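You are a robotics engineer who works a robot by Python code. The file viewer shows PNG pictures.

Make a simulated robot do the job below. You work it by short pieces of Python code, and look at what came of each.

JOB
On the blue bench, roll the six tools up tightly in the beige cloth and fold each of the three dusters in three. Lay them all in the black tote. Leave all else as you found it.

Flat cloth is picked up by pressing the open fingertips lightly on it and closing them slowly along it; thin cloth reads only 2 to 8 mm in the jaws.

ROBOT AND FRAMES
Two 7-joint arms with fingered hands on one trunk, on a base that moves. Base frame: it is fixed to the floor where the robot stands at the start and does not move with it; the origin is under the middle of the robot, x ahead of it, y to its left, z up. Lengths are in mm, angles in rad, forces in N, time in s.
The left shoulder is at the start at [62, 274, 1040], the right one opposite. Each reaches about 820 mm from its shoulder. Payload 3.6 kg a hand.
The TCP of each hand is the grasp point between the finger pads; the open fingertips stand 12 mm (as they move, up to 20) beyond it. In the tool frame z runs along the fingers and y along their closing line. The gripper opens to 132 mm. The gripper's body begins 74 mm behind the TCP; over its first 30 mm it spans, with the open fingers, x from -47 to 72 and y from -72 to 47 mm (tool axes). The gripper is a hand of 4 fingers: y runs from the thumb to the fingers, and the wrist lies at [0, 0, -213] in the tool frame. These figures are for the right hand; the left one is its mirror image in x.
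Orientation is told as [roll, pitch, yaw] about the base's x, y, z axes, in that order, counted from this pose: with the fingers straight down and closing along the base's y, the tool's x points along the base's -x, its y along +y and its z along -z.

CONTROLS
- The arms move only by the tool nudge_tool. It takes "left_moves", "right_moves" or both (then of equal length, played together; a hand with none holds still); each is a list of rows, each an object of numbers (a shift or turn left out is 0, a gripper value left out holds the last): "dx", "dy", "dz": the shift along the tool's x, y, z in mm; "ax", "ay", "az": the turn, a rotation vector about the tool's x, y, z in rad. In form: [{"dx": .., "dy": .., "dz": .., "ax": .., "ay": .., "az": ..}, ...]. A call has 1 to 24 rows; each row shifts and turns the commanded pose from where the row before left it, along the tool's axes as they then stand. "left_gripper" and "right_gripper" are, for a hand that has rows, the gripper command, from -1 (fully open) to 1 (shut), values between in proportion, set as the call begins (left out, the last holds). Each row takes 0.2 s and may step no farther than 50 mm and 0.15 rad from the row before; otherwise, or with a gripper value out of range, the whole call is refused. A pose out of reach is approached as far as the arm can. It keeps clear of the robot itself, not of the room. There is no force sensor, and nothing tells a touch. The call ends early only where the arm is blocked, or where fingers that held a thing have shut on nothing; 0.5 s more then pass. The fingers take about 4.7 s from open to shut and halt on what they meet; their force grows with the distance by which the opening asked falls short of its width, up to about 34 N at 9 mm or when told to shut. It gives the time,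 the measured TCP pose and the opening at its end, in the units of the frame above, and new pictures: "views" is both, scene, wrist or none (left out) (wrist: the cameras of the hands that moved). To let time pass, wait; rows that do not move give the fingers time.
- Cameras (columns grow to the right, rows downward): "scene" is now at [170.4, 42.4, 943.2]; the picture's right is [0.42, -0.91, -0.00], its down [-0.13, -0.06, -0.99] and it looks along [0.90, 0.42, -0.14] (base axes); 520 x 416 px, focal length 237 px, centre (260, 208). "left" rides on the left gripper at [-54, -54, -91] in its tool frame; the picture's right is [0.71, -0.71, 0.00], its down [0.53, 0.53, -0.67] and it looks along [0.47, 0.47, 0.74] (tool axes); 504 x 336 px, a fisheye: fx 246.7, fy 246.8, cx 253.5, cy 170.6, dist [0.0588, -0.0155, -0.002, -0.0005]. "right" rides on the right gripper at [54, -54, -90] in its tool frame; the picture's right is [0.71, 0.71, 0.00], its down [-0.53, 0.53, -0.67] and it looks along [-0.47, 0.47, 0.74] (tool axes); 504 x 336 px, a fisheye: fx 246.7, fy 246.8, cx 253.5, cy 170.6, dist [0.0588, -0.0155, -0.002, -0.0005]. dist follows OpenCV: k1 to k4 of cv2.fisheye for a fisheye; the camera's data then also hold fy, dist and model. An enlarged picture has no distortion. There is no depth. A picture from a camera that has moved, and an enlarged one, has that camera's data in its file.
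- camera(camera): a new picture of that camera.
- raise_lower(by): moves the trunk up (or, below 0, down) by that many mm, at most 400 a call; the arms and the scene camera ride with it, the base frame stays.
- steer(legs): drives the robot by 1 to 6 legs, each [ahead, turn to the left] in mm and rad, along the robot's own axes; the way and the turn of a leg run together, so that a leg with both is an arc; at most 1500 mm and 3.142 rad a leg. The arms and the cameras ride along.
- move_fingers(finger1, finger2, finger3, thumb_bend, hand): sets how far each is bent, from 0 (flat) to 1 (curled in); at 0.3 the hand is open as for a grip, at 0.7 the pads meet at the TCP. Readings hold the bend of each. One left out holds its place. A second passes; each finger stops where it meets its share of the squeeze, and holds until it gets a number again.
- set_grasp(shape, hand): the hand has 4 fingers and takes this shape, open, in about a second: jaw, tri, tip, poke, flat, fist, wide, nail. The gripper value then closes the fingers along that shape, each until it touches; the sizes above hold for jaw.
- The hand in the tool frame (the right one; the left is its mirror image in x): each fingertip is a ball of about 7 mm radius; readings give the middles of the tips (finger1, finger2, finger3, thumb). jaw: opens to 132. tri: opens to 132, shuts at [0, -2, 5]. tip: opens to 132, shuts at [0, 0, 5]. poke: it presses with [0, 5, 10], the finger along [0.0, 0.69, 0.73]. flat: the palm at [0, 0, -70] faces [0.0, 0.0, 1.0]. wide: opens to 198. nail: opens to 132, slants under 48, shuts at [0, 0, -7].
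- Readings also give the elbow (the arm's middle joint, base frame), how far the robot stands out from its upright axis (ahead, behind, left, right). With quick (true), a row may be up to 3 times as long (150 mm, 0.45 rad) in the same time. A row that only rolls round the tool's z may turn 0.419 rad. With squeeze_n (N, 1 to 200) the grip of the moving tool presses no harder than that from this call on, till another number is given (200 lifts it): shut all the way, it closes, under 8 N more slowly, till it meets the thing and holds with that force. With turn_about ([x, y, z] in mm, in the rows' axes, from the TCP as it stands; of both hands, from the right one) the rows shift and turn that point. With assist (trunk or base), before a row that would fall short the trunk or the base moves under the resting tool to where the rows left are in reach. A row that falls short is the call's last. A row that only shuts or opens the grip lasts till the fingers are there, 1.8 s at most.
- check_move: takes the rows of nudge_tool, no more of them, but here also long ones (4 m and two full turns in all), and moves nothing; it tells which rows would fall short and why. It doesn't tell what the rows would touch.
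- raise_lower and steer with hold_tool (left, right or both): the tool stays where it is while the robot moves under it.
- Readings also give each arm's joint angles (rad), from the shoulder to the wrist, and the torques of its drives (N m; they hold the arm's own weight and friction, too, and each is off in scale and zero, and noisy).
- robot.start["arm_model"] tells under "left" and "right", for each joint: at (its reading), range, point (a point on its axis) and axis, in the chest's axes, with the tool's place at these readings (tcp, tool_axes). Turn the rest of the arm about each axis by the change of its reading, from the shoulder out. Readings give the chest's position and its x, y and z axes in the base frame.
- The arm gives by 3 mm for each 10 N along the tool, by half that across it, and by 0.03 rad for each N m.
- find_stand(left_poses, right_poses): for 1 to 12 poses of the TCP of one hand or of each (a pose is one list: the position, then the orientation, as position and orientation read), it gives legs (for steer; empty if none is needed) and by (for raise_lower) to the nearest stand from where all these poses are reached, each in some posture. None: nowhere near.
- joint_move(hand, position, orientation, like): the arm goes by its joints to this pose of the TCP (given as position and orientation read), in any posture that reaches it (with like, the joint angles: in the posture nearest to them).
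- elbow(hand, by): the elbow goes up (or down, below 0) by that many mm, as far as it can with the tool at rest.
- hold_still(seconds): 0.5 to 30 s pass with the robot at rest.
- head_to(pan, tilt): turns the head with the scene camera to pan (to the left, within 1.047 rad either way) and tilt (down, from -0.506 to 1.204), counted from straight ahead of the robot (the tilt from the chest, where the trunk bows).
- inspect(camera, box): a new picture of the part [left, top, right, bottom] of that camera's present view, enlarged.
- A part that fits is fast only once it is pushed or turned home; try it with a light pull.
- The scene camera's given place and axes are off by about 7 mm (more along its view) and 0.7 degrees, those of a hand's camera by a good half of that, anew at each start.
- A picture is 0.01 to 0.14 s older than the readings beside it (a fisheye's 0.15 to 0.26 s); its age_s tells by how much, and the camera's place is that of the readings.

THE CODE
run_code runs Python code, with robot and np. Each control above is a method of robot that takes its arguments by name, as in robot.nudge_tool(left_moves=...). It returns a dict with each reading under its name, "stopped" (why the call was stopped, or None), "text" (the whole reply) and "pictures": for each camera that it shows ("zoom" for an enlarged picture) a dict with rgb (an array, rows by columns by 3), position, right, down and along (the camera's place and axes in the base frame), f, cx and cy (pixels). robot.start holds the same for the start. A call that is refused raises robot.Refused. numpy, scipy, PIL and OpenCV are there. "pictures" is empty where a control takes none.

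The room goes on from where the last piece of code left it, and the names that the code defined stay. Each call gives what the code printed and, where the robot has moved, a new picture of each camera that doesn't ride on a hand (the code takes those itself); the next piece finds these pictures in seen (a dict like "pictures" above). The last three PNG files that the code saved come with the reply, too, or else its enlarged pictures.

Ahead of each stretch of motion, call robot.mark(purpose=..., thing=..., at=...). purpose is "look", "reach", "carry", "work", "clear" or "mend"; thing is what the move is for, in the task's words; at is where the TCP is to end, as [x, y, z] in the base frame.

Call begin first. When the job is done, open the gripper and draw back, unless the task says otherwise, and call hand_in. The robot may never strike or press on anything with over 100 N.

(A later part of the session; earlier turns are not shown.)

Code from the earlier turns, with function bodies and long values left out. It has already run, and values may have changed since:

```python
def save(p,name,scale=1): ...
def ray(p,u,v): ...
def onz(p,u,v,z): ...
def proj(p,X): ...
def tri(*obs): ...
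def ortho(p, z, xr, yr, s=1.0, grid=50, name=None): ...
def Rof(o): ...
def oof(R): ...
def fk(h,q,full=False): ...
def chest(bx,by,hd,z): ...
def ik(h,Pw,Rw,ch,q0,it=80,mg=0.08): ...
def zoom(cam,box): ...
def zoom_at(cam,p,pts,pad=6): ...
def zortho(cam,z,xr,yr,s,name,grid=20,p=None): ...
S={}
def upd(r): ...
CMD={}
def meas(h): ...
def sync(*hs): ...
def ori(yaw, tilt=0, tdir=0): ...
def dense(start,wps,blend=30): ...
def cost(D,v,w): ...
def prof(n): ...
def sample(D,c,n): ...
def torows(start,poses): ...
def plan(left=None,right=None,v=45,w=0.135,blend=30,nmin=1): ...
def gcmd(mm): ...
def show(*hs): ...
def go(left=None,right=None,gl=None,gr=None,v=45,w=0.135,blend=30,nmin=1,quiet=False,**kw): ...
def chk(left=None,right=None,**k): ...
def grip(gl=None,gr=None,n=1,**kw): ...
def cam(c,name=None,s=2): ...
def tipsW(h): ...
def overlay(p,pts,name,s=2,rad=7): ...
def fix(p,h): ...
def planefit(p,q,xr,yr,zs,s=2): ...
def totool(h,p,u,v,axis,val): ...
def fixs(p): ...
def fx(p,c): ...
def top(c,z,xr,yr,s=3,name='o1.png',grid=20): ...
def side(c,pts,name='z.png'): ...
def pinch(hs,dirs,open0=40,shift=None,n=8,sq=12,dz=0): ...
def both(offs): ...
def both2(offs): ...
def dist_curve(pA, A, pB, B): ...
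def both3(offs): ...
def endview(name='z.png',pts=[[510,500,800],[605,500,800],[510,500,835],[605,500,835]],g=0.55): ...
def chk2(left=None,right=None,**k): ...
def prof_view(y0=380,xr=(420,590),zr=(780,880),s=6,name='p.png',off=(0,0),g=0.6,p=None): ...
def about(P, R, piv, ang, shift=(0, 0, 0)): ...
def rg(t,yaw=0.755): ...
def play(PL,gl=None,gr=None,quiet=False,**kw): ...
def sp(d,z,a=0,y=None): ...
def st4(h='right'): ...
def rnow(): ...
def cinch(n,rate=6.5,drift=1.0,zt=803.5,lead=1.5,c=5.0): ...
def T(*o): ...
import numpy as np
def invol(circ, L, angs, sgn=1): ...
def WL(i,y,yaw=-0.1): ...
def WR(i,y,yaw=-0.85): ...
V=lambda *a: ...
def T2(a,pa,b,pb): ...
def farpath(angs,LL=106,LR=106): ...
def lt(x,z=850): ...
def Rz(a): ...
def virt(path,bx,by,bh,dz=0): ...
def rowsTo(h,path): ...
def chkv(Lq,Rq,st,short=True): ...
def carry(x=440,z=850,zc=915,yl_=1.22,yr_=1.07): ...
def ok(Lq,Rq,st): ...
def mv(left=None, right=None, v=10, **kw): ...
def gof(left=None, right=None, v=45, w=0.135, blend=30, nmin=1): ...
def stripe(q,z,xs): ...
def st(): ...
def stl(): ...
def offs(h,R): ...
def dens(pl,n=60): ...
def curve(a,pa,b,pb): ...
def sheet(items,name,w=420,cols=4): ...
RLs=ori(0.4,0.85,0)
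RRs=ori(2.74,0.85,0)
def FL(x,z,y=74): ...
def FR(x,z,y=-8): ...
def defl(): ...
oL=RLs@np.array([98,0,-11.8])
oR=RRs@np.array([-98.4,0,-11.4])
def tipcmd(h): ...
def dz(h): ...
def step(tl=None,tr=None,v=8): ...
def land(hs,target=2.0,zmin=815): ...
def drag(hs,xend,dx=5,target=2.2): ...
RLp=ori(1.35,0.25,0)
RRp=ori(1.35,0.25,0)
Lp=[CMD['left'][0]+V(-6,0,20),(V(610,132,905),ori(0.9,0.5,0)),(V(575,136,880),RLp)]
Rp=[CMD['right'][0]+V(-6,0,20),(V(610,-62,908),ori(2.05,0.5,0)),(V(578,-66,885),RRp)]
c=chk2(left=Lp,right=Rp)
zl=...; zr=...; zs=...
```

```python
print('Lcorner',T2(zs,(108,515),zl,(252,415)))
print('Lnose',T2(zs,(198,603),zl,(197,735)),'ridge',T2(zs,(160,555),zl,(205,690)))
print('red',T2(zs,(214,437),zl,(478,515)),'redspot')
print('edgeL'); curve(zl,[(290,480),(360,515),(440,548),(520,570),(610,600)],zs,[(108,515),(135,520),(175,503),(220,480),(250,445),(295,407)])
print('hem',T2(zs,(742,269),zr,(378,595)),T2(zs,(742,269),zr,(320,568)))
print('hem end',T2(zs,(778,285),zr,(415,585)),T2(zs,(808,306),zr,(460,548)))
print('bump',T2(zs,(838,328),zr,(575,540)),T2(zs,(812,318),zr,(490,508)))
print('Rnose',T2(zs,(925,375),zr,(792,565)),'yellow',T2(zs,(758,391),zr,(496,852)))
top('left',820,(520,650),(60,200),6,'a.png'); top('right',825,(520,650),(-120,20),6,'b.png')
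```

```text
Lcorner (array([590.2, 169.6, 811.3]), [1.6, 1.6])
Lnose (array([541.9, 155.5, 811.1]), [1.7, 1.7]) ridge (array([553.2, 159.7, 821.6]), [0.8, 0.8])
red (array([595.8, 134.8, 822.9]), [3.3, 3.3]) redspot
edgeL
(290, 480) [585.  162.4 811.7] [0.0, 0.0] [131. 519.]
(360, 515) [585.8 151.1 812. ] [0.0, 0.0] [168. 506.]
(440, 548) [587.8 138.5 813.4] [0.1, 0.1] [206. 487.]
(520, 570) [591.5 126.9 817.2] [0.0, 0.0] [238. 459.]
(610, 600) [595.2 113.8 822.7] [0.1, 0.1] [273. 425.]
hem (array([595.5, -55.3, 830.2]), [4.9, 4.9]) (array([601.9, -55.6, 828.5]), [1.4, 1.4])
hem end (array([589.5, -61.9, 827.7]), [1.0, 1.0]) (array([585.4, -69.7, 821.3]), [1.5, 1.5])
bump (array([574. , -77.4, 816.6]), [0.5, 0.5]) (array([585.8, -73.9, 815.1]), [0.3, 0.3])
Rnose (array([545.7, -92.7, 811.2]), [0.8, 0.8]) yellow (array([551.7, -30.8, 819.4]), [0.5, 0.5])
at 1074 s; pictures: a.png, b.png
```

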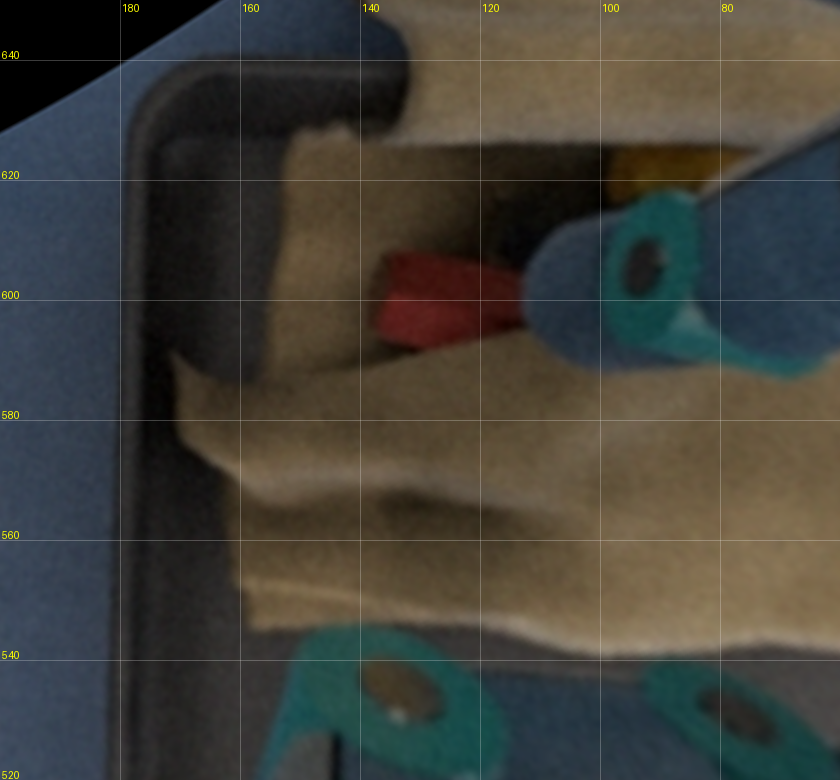

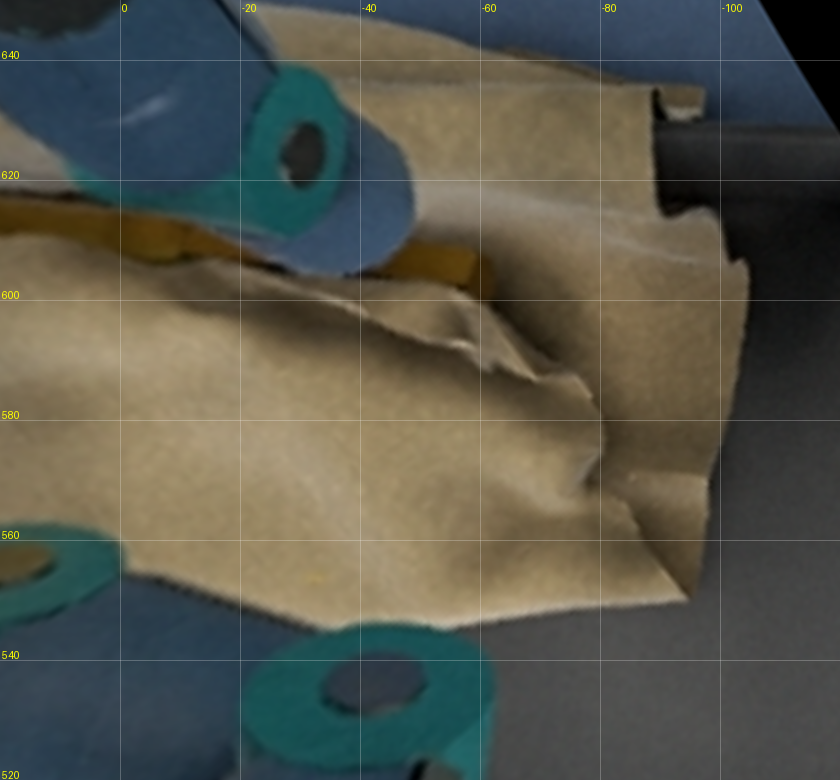

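```python
RLh=ori(0.15,0.85,0); RRh=ori(2.74,0.85,0)
oL=RLh@np.array([98,0,-11.8]); oR=RRh@np.array([-98.4,0,-11.4]); print(oL,oR)
Lp=[(V(625,140,915),ori(0.75,0.55,0)),(V(602,149,848)-oL,RLh),(V(602,149,822)-oL,RLh)]
Rp=[(V(625,-80,917),ori(2.05,0.55,0)),(V(606,-62,852)-oR,RRh),(V(608,-62,832)-oR,RRh)]
Lq=[V(602,149,813.5)-oL,V(560,148,815)-oL,V(520,146,816)-oL,V(470,144,815)-oL]
Rq_=[V(608,-62,823)-oR,V(575,-64,817)-oR,V(520,-68,814)-oR,V(470,-70,813)-oR]
c=chk2(left=Lp+Lq,right=Rp+Rq_); print(c)
if c.startswith('every'):
    robot.mark(purpose="mend", thing="flap of the beige cloth", at=(V(602,149,822)-oL).round().tolist())
    gof(left=Lp,right=Rp,v=25,w=0.135,blend=12)
    print(tipsW('left').round(),tipsW('right').round())
    zs=side('scene',[V(520,170,805),V(520,-110,805),V(630,170,850),V(630,-110,850)],'a.png')
    cam('left','b.png'); cam('right','c.png')
```

```text
[-72.817 -14.645 -65.011] [-68.34   38.463 -60.521]
every row is in reach
[[634. 160. 901.]
 [677. 190. 881.]
 [601. 147. 822.]
 [682. 135. 889.]] [[ 637.  -94.  906.]
 [ 672. -126.  881.]
 [ 608.  -62.  832.]
 [ 687.  -75.  897.]]
at 1077 s; pictures: scene, a.png, b.png, c.png
```

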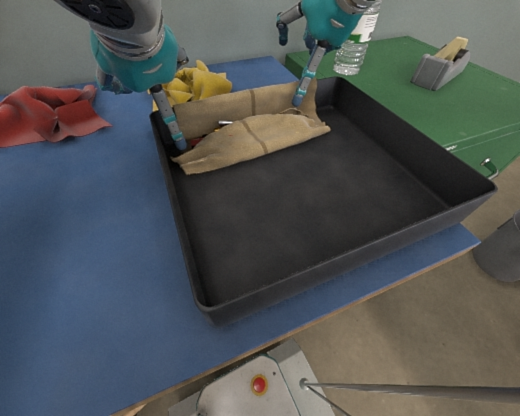

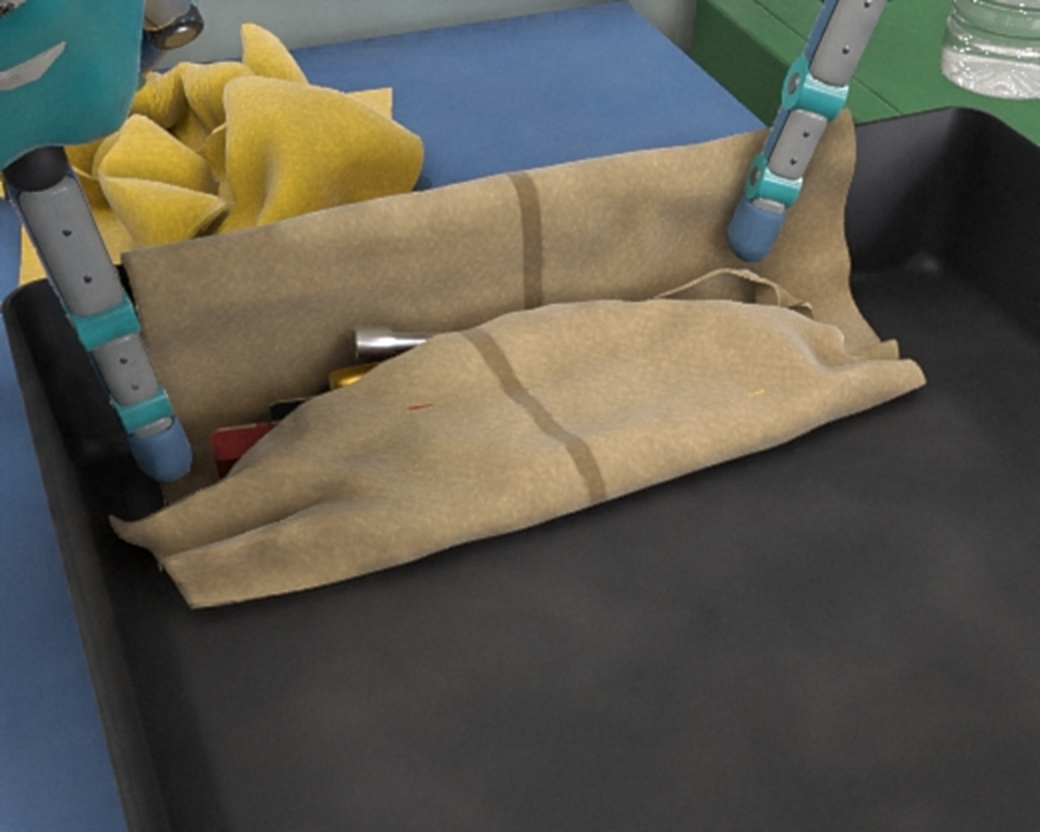

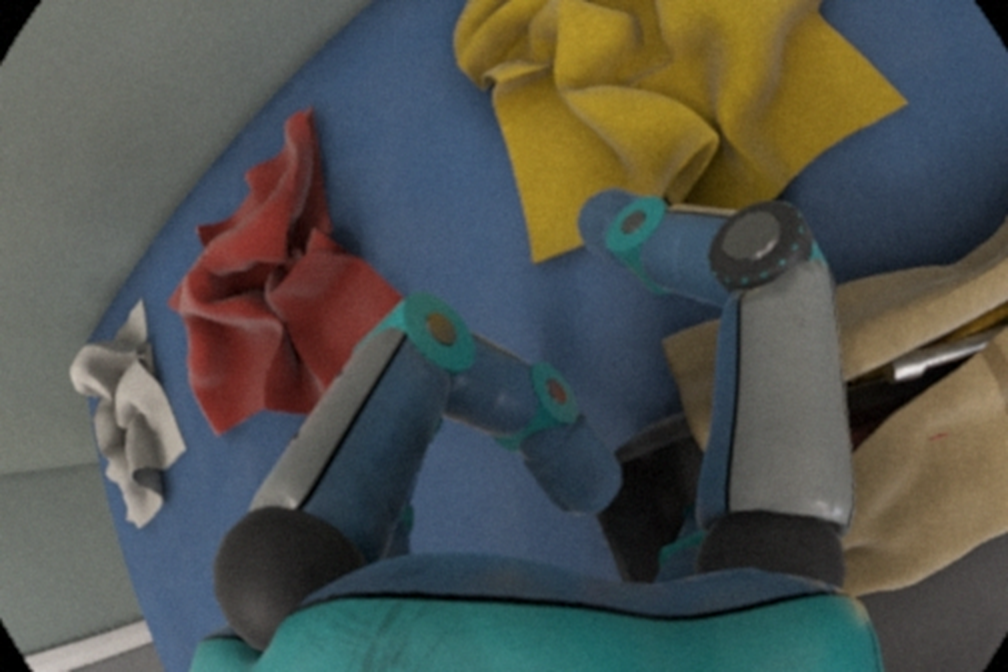

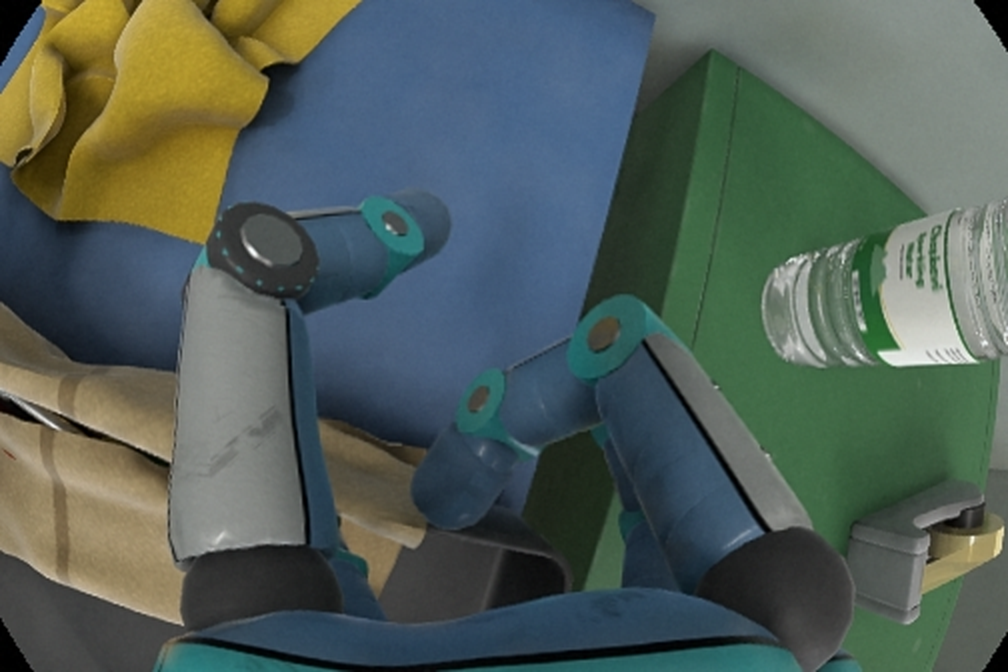

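```python
RRh2=ori(2.74,0.93,0); oR2=RRh2@np.array([-98.4,0,-11.4])
Lq=[V(602,150,813.5)-oL,V(575,149,813.5)-oL,V(530,147,816)-oL]
Rq_=[(V(608,-62,823)-oR2,RRh2),V(580,-63,818)-oR2,V(535,-64,814)-oR2]
oR=oR2
robot.mark(purpose="mend", thing="flap of the beige cloth", at=Lq[-1].round().tolist())
gof(left=Lq,right=Rq_,v=9,blend=5)
print(tipsW('left')[2].round(),tipsW('right')[2].round(),S['left_bend'],S['right_bend'])
zs=side('scene',[V(460,170,805),V(460,-110,805),V(630,170,850),V(630,-110,850)],'a.png')
```

```text
[532. 147. 816.] [535. -64. 814.] [1.0, 0.57, 0.03, 0.57] [1.0, 0.57, 0.0, 0.57]
at 1080 s; pictures: scene, a.png
```

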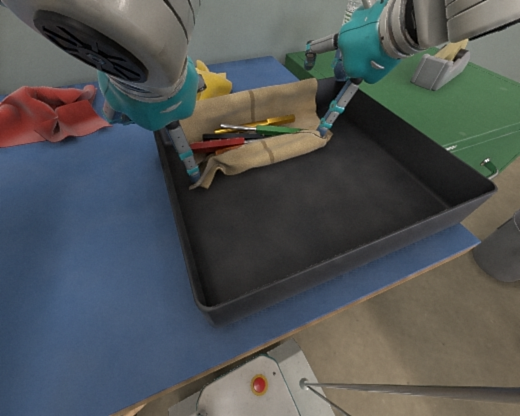

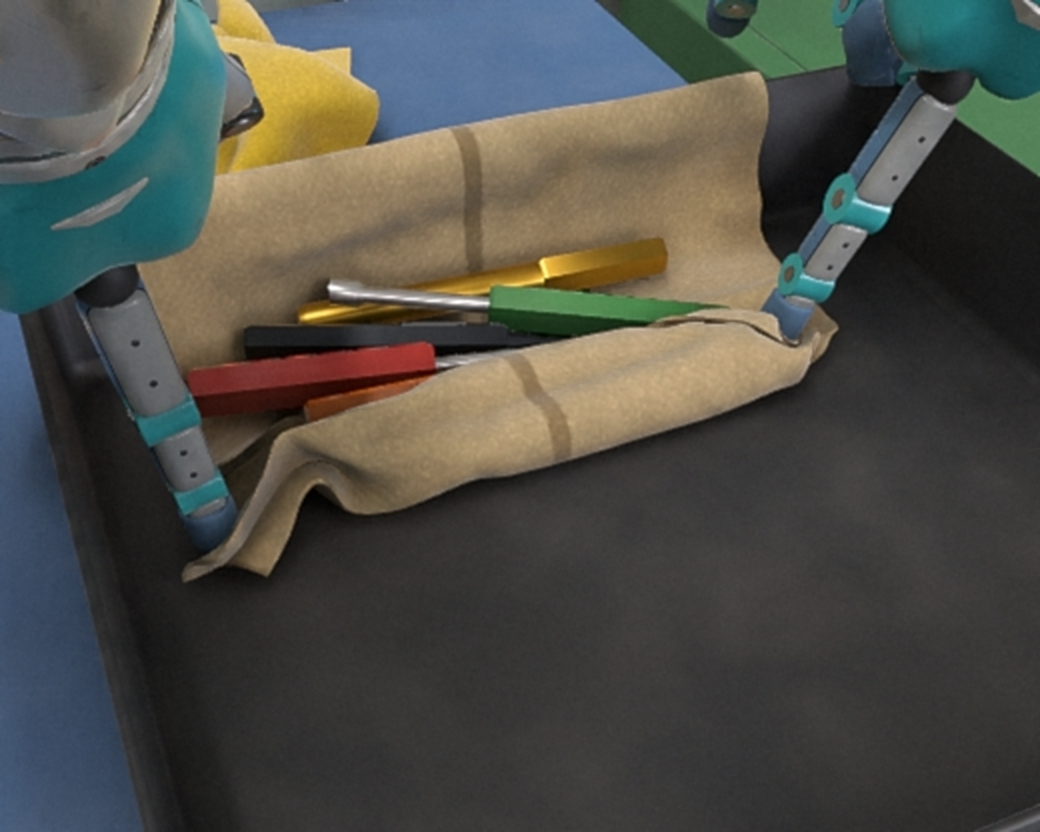

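```python
Lq=[V(510,134,815)-oL,V(455,126,814)-oL]
Rq_=[V(510,-56,813)-oR,V(460,-54,812.5)-oR]
c=chk2(left=Lq,right=Rq_); print(c)
if c.startswith('every'):
    robot.mark(purpose="mend", thing="flap of the beige cloth", at=Lq[-1].round().tolist())
    gof(left=Lq,right=Rq_,v=10,blend=5)
    print(tipsW('left')[2].round(),tipsW('right')[2].round(),S['left_bend'],S['right_bend'])
    zs=side('scene',[V(420,170,805),V(420,-110,805),V(630,170,850),V(630,-110,850)],'a.png')
    top('right',812,(420,650),(-130,180),3,'b.png'); top('left',812,(420,650),(-130,180),3,'c.png')
```

```text
every row is in reach
[454. 125. 814.] [459. -55. 813.] [1.0, 0.57, 0.0, 0.57] [1.0, 0.57, 0.0, 0.57]
at 1083 s; pictures: scene, a.png, b.png, c.png
```

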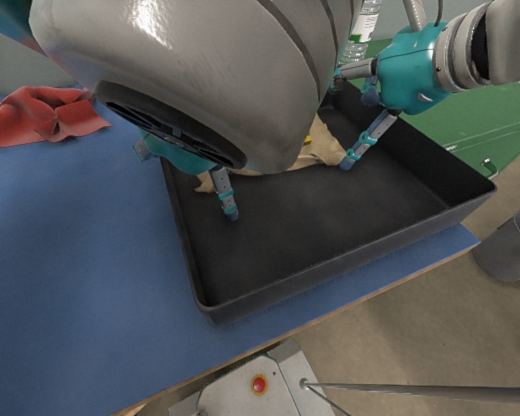

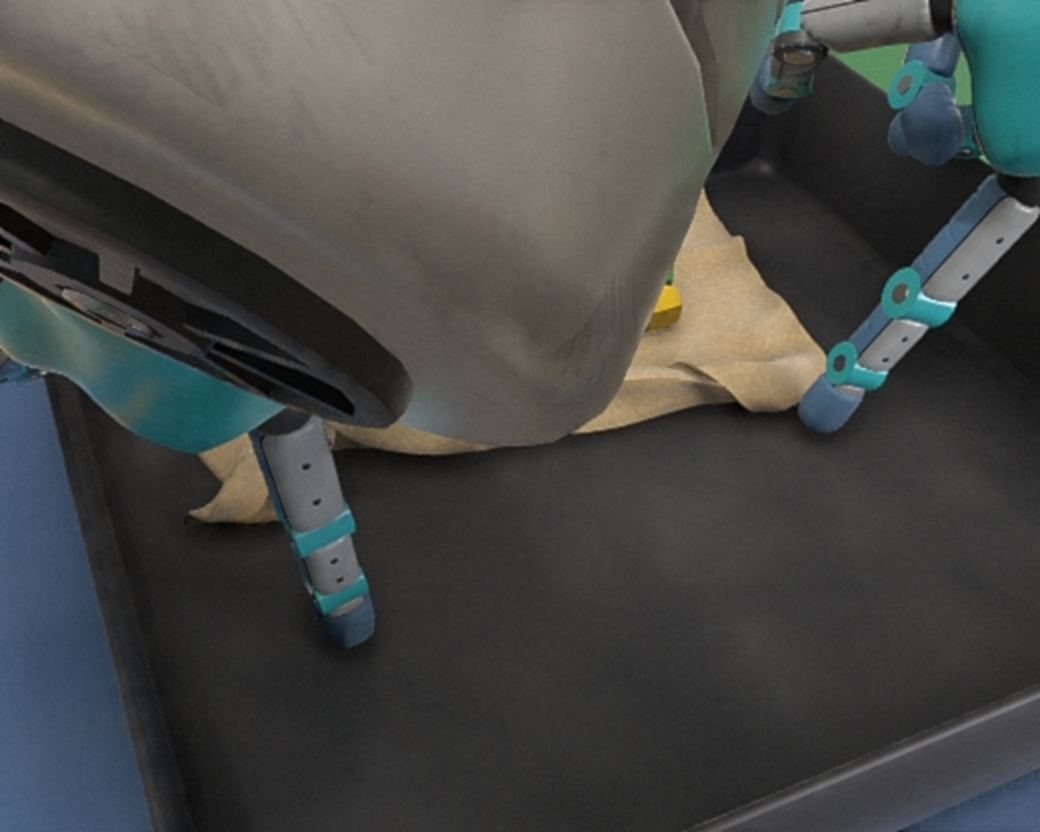

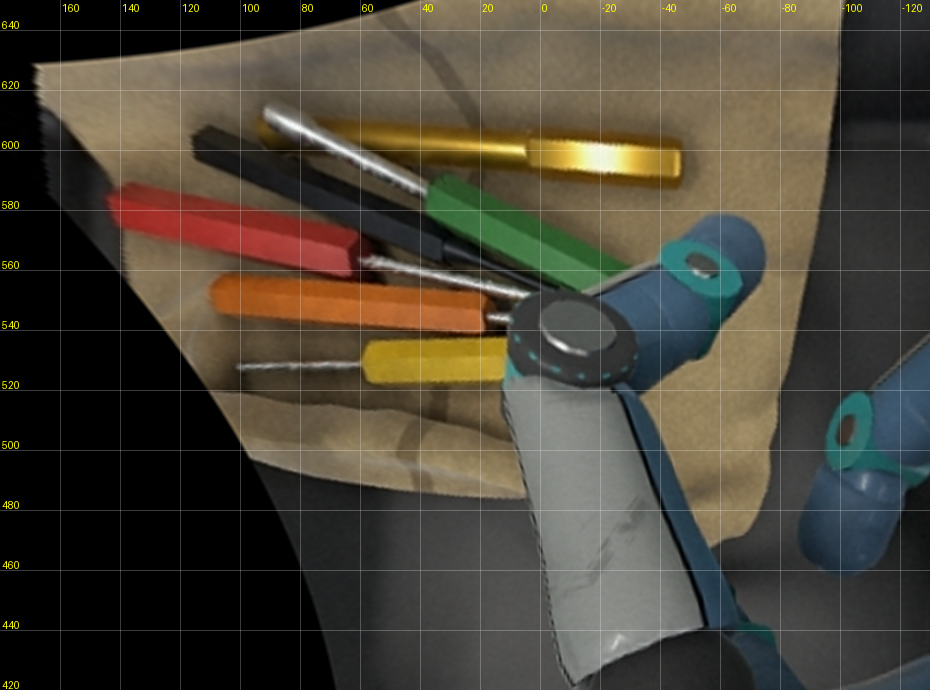

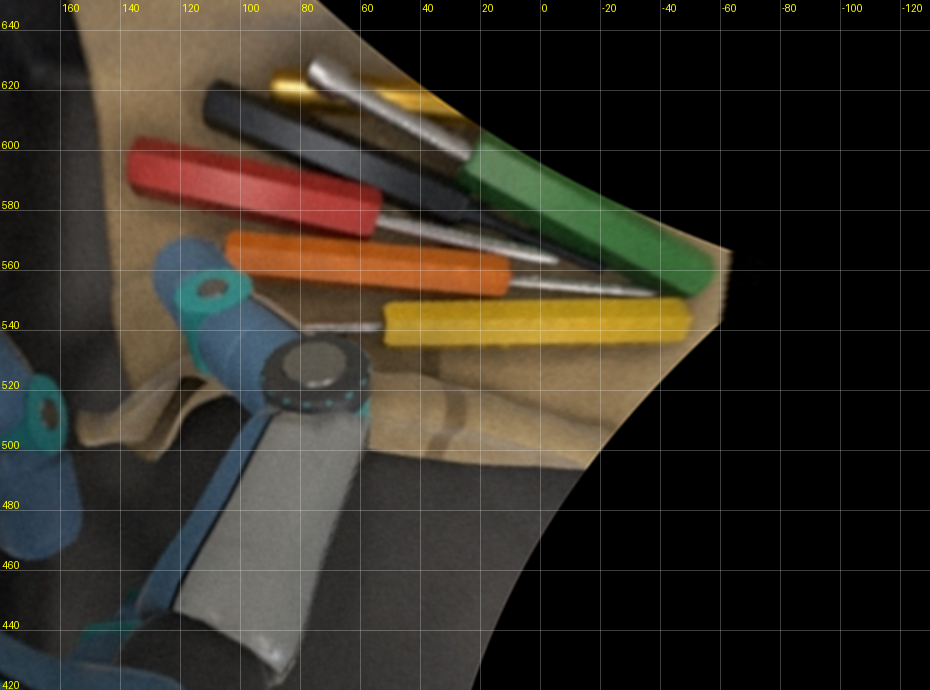

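```python
RLp=ori(1.72,0.0,0); RRp=ori(1.72,0.0,0)
Lp=[CMD['left'][0]+V(0,0,18),(V(515,134,900),ori(0.9,0.45,0)),(V(512,134,875),RLp)]
Rp=[CMD['right'][0]+V(0,0,18),(V(505,-80,900),ori(2.2,0.45,0)),(V(490,-66,875),RRp)]
c=chk2(left=Lp,right=Rp); print(c)
if c.startswith('every'):
    robot.mark(purpose="reach", thing="flap of the beige cloth", at=[512,134,875])
    gof(left=Lp,right=Rp,v=25,w=0.135,blend=15)
    zs=side('scene',[V(450,170,805),V(450,-100,805),V(600,170,830),V(600,-100,830)],'a.png')
    zl=side('left',[V(470,175,805),V(470,80,805),V(565,175,820),V(565,80,820)],'b.png')
    zr=side('right',[V(445,-105,805),V(445,-10,805),V(540,-105,820),V(540,-10,820)],'c.png')
```

```text
every row is in reach
at 1086 s; pictures: scene, a.png, b.png, c.png
```

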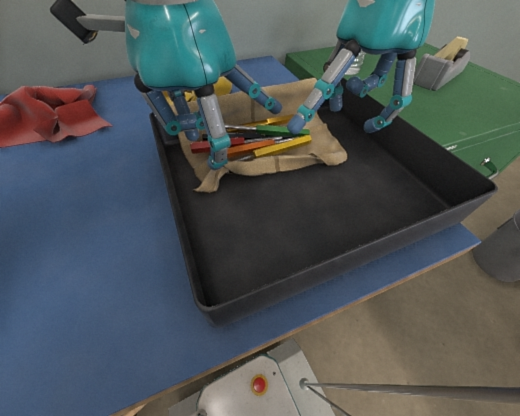

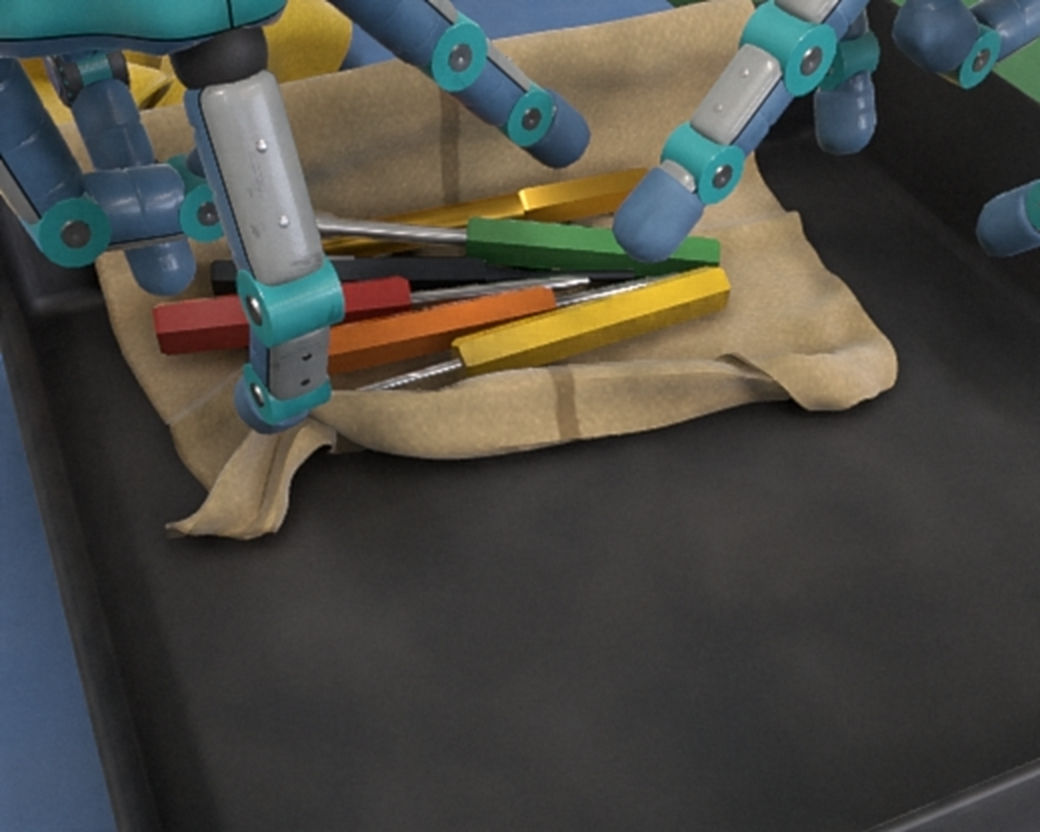

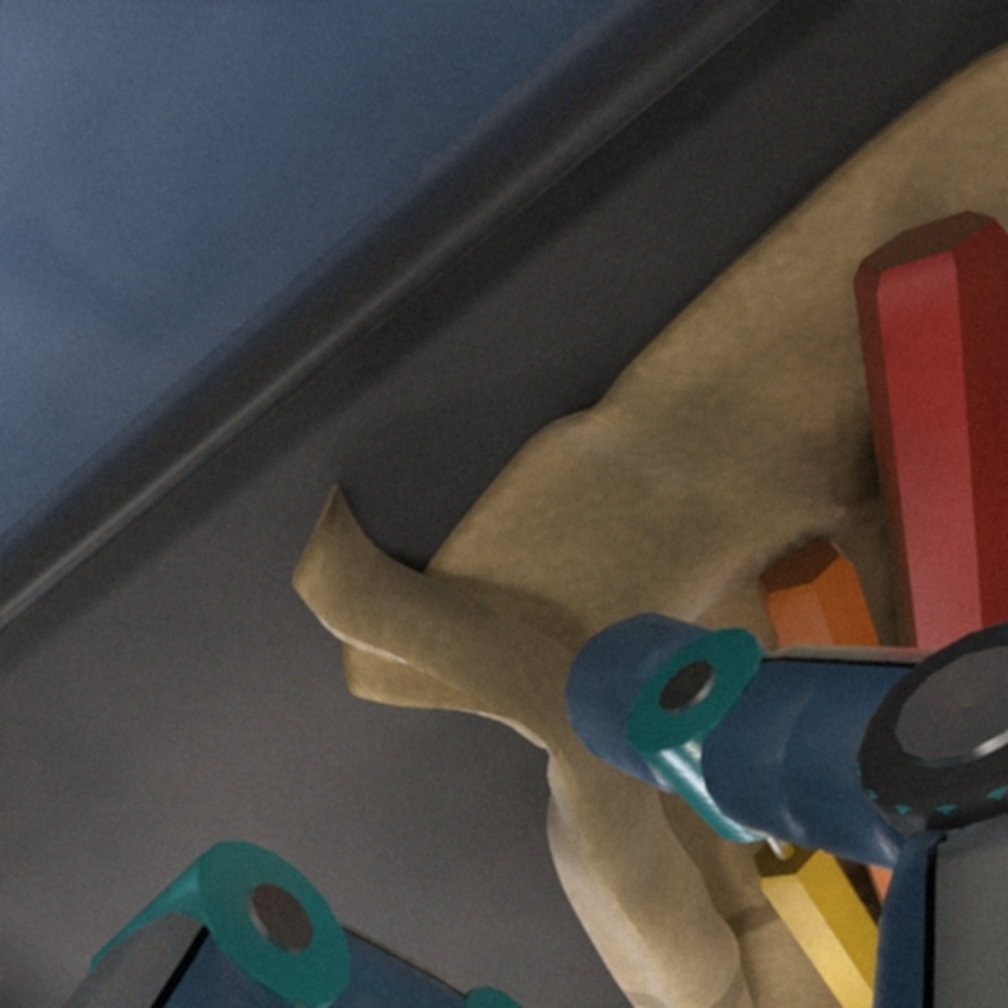

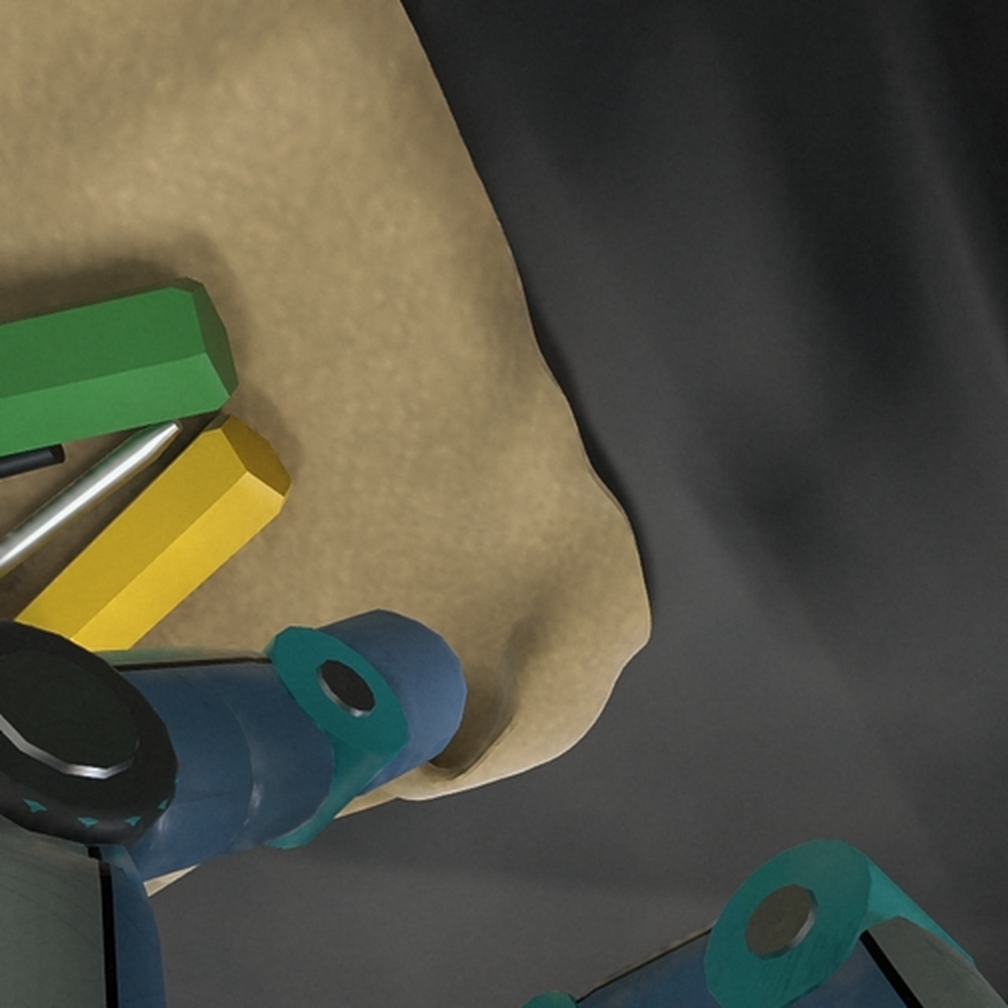

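```python
print('Lcorner',T2(zs,(167,525),zl,(337,486)),'Lk',T2(zs,(182,535),zl,(293,580)))
print('Lfold',T2(zs,(277,530),zl,(352,696)),'Lpeak',T2(zs,(300,420),zl,(548,750)))
print('Rbump',T2(zs,(897,362),zr,(650,630)),'Rlow',T2(zs,(815,409),zr,(410,798)),'Rtw',T2(zs,(778,380),zr,(452,778)))
print('yellow butt',T2(zs,(725,285),zr,(290,485)))
top('left',810,(460,580),(60,190),7,'a.png'); top('right',808,(440,560),(-110,20),7,'b.png'); top('scene',806,(440,640),(-130,180),3,'c.png')
```

```text
Lcorner (array([513.1, 157.6, 806.4]), [2.6, 2.6]) Lk (array([500.7, 154. , 813.8]), [1.3, 1.3])
Lfold (array([494.1, 130.3, 809.9]), [2.5, 2.5]) Lpeak (array([518.7, 111.3, 824.5]), [1.0, 1.0])
Rbump (array([481. , -74. , 809.4]), [3.0, 3.0]) Rlow (array([476.5, -27.8, 814.7]), [11.1, 11.1]) Rtw (array([483.2, -30.5, 816. ]), [1.0, 1.0])
yellow butt (array([534.1, -44.2, 814.1]), [1.5, 1.5])
at 1086 s; pictures: a.png, b.png, c.png
```

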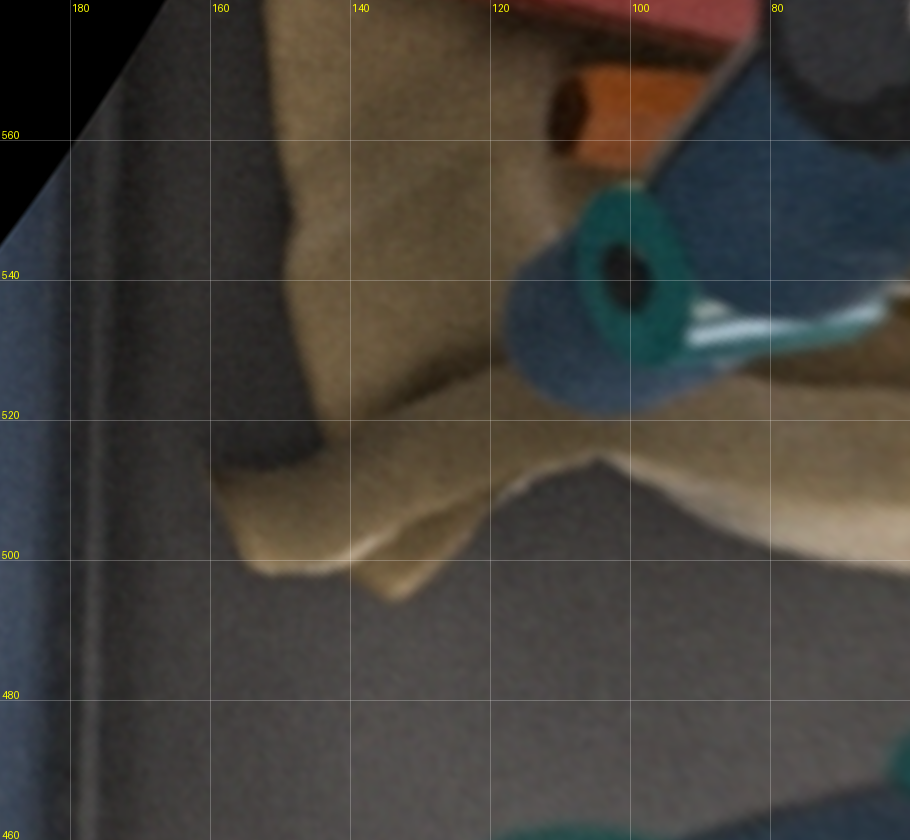

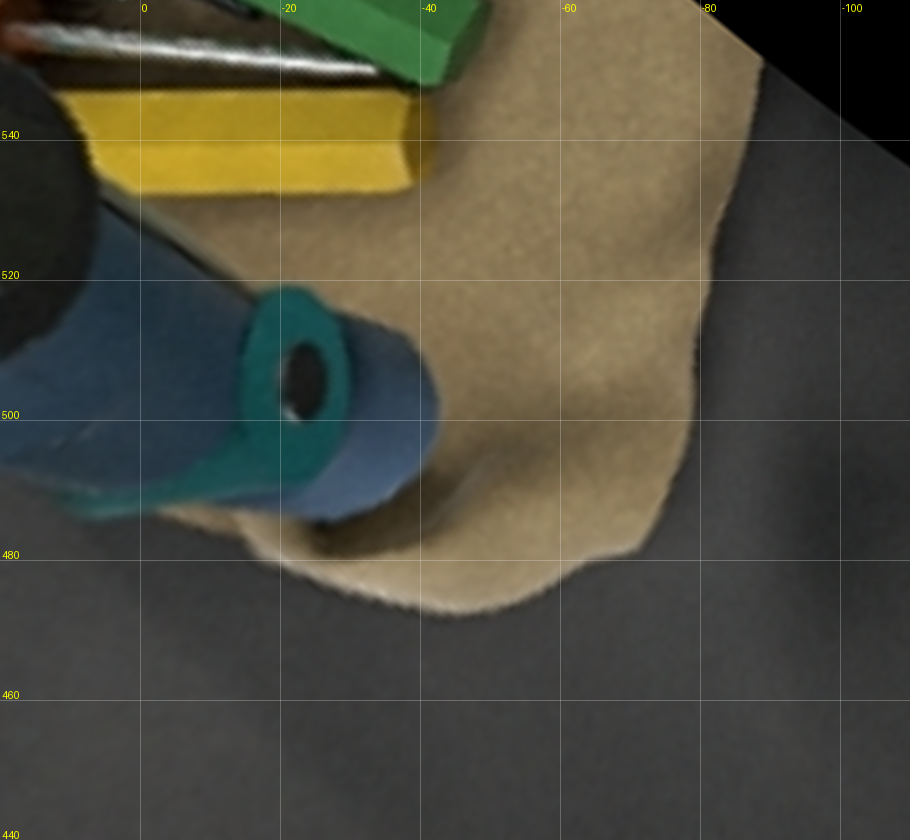

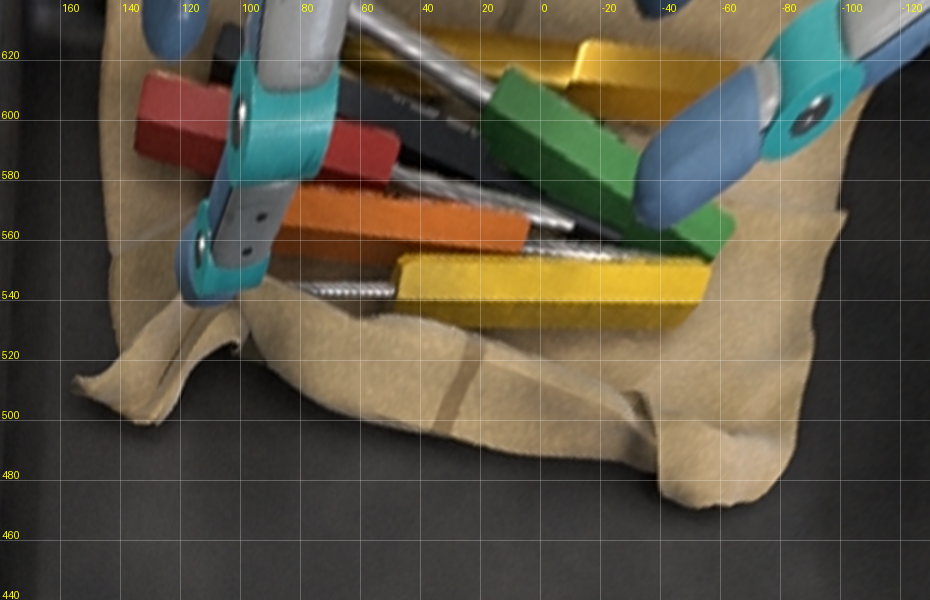

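```python
RJ=ori(0.785); RLj=ori(0.785-0.2,0.25,0)
robot.mark(purpose="reach", thing="yellow screwdriver", at=[533,-10,850])
upd(robot.set_grasp(shape='jaw',hand='right')); 
Lp=[(V(530,160,915),ori(1.2,0.1,0)),(V(560,170,925),RLj)]; Rp=[(V(515,-35,872),ori(1.2)),(V(533,-10,852),RJ)]
c=chk2(left=Lp,right=Rp); print(c)
if c.startswith('every'):
    go(left=Lp,right=Rp,gr=34,v=12,w=0.09,nmin=18)
    print(S['right_gripper_width'],tipsW('right').round().tolist())
    top('right',812,(490,630),(-80,90),5,'a.png'); top('left',812,(490,640),(-80,160),4,'b.png')
    zs=side('scene',[V(490,150,805),V(490,-100,805),V(620,150,830),V(620,-100,830)],'c.png')
```

```text
every row is in reach
left [560.  169.1 924.9] err [ 0.  -0.9 -0.1] ori [-0.145, -0.204, 0.598] w 40.0 q [ 1.45  0.28 -1.34  1.59 -1.96  1.5   0.61]
right [531.7  -9.7 851.3] err [-1.3  0.3 -0.7] ori [0.0, 0.004, 0.787] w 32.8 q [ 0.93  0.88 -1.1   1.93  1.2  -1.54 -1.18]
32.8 [[515.0, -26.0, 846.0], [515.0, 7.0, 847.0], [548.0, 7.0, 846.0], [549.0, -27.0, 846.0]]
at 1091 s; pictures: scene, a.png, b.png, c.png
```

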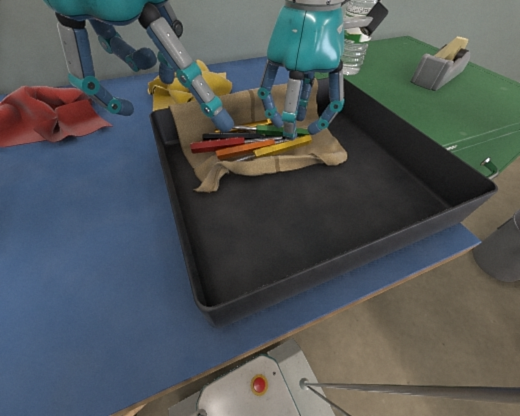

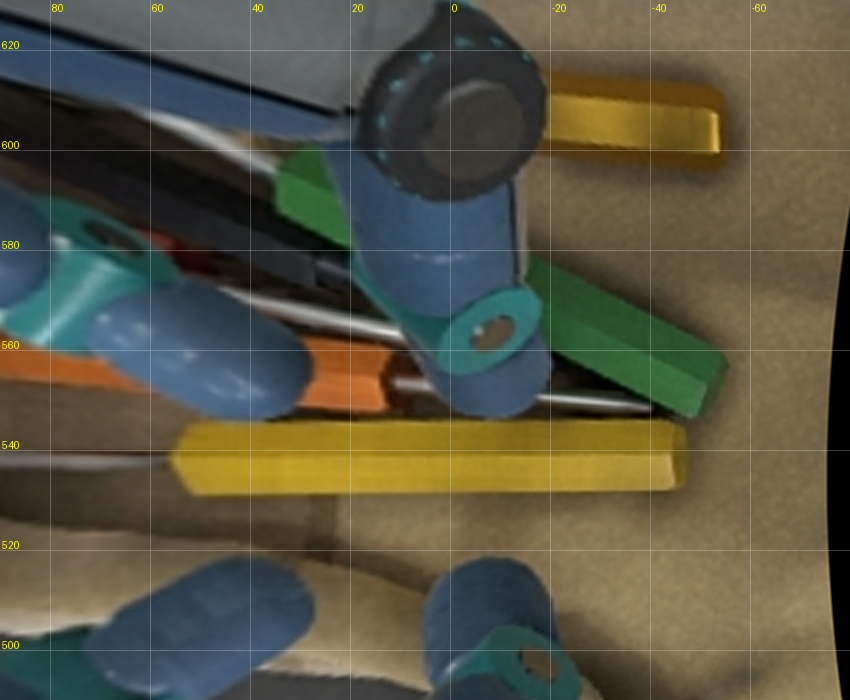

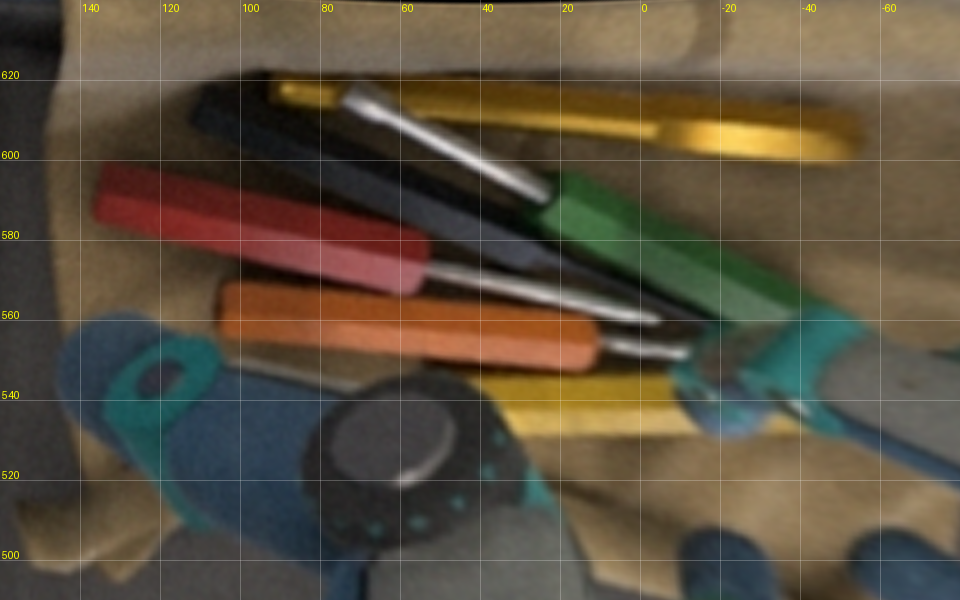

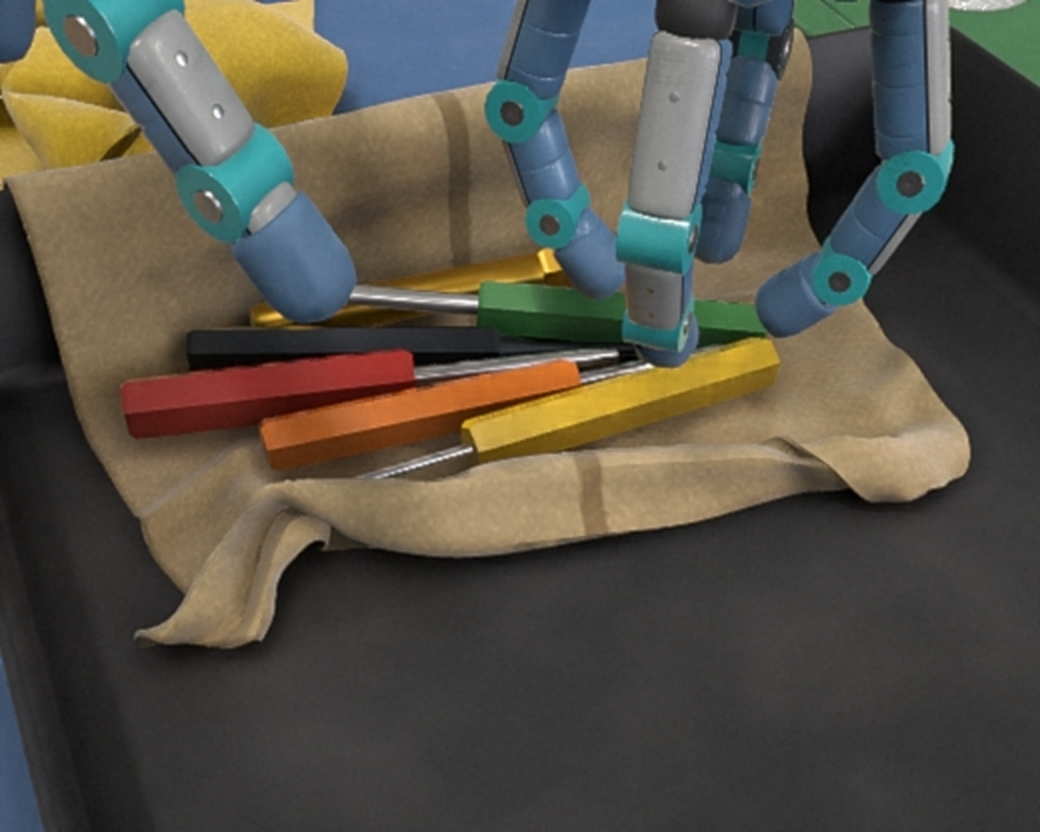

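```python
robot.mark(purpose="reach", thing="yellow screwdriver", at=[532,-11,816])
go(right=[V(533,-11,830),V(532,-11,816)],v=7,blend=4)
print(tipsW('right').round().tolist())
grip(gr=0,n=3,squeeze_n=12)
print(S['right_gripper_width'],tipsW('right').round().tolist())
robot.mark(purpose="carry", thing="yellow screwdriver", at=[530,-11,840])
go(right=[V(531,-11,840)],v=10)
top('right',830,(490,630),(-80,110),4,'a.png')
zs=side('scene',[V(490,150,805),V(490,-100,805),V(620,150,830),V(620,-100,830)],'c.png')
```

```text
right [531.2 -10.4 818. ] err [-0.8  0.6  2. ] ori [-0.003, 0.0, 0.791] w 33.6 q [ 0.89  0.85 -1.13  1.88  1.13 -1.48 -1.2 ]
[[515.0, -27.0, 813.0], [515.0, 6.0, 813.0], [547.0, 6.0, 813.0], [548.0, -26.0, 813.0]]
right [531.2 -10.3 816.9] err [-0.8  0.7  0.9] ori [-0.002, 0.002, 0.791] w 20.0 q [ 0.89  0.85 -1.13  1.87  1.14 -1.48 -1.2 ]
20.0 [[521.0, -21.0, 811.0], [521.0, 0.0, 813.0], [543.0, 1.0, 812.0], [543.0, -21.0, 812.0]]
right [530.4 -10.9 839.5] err [-0.6  0.1 -0.5] ori [0.0, 0.003, 0.789] w 19.2 q [ 0.91  0.87 -1.11  1.92  1.18 -1.52 -1.19]
at 1096 s; pictures: scene, a.png, c.png
```

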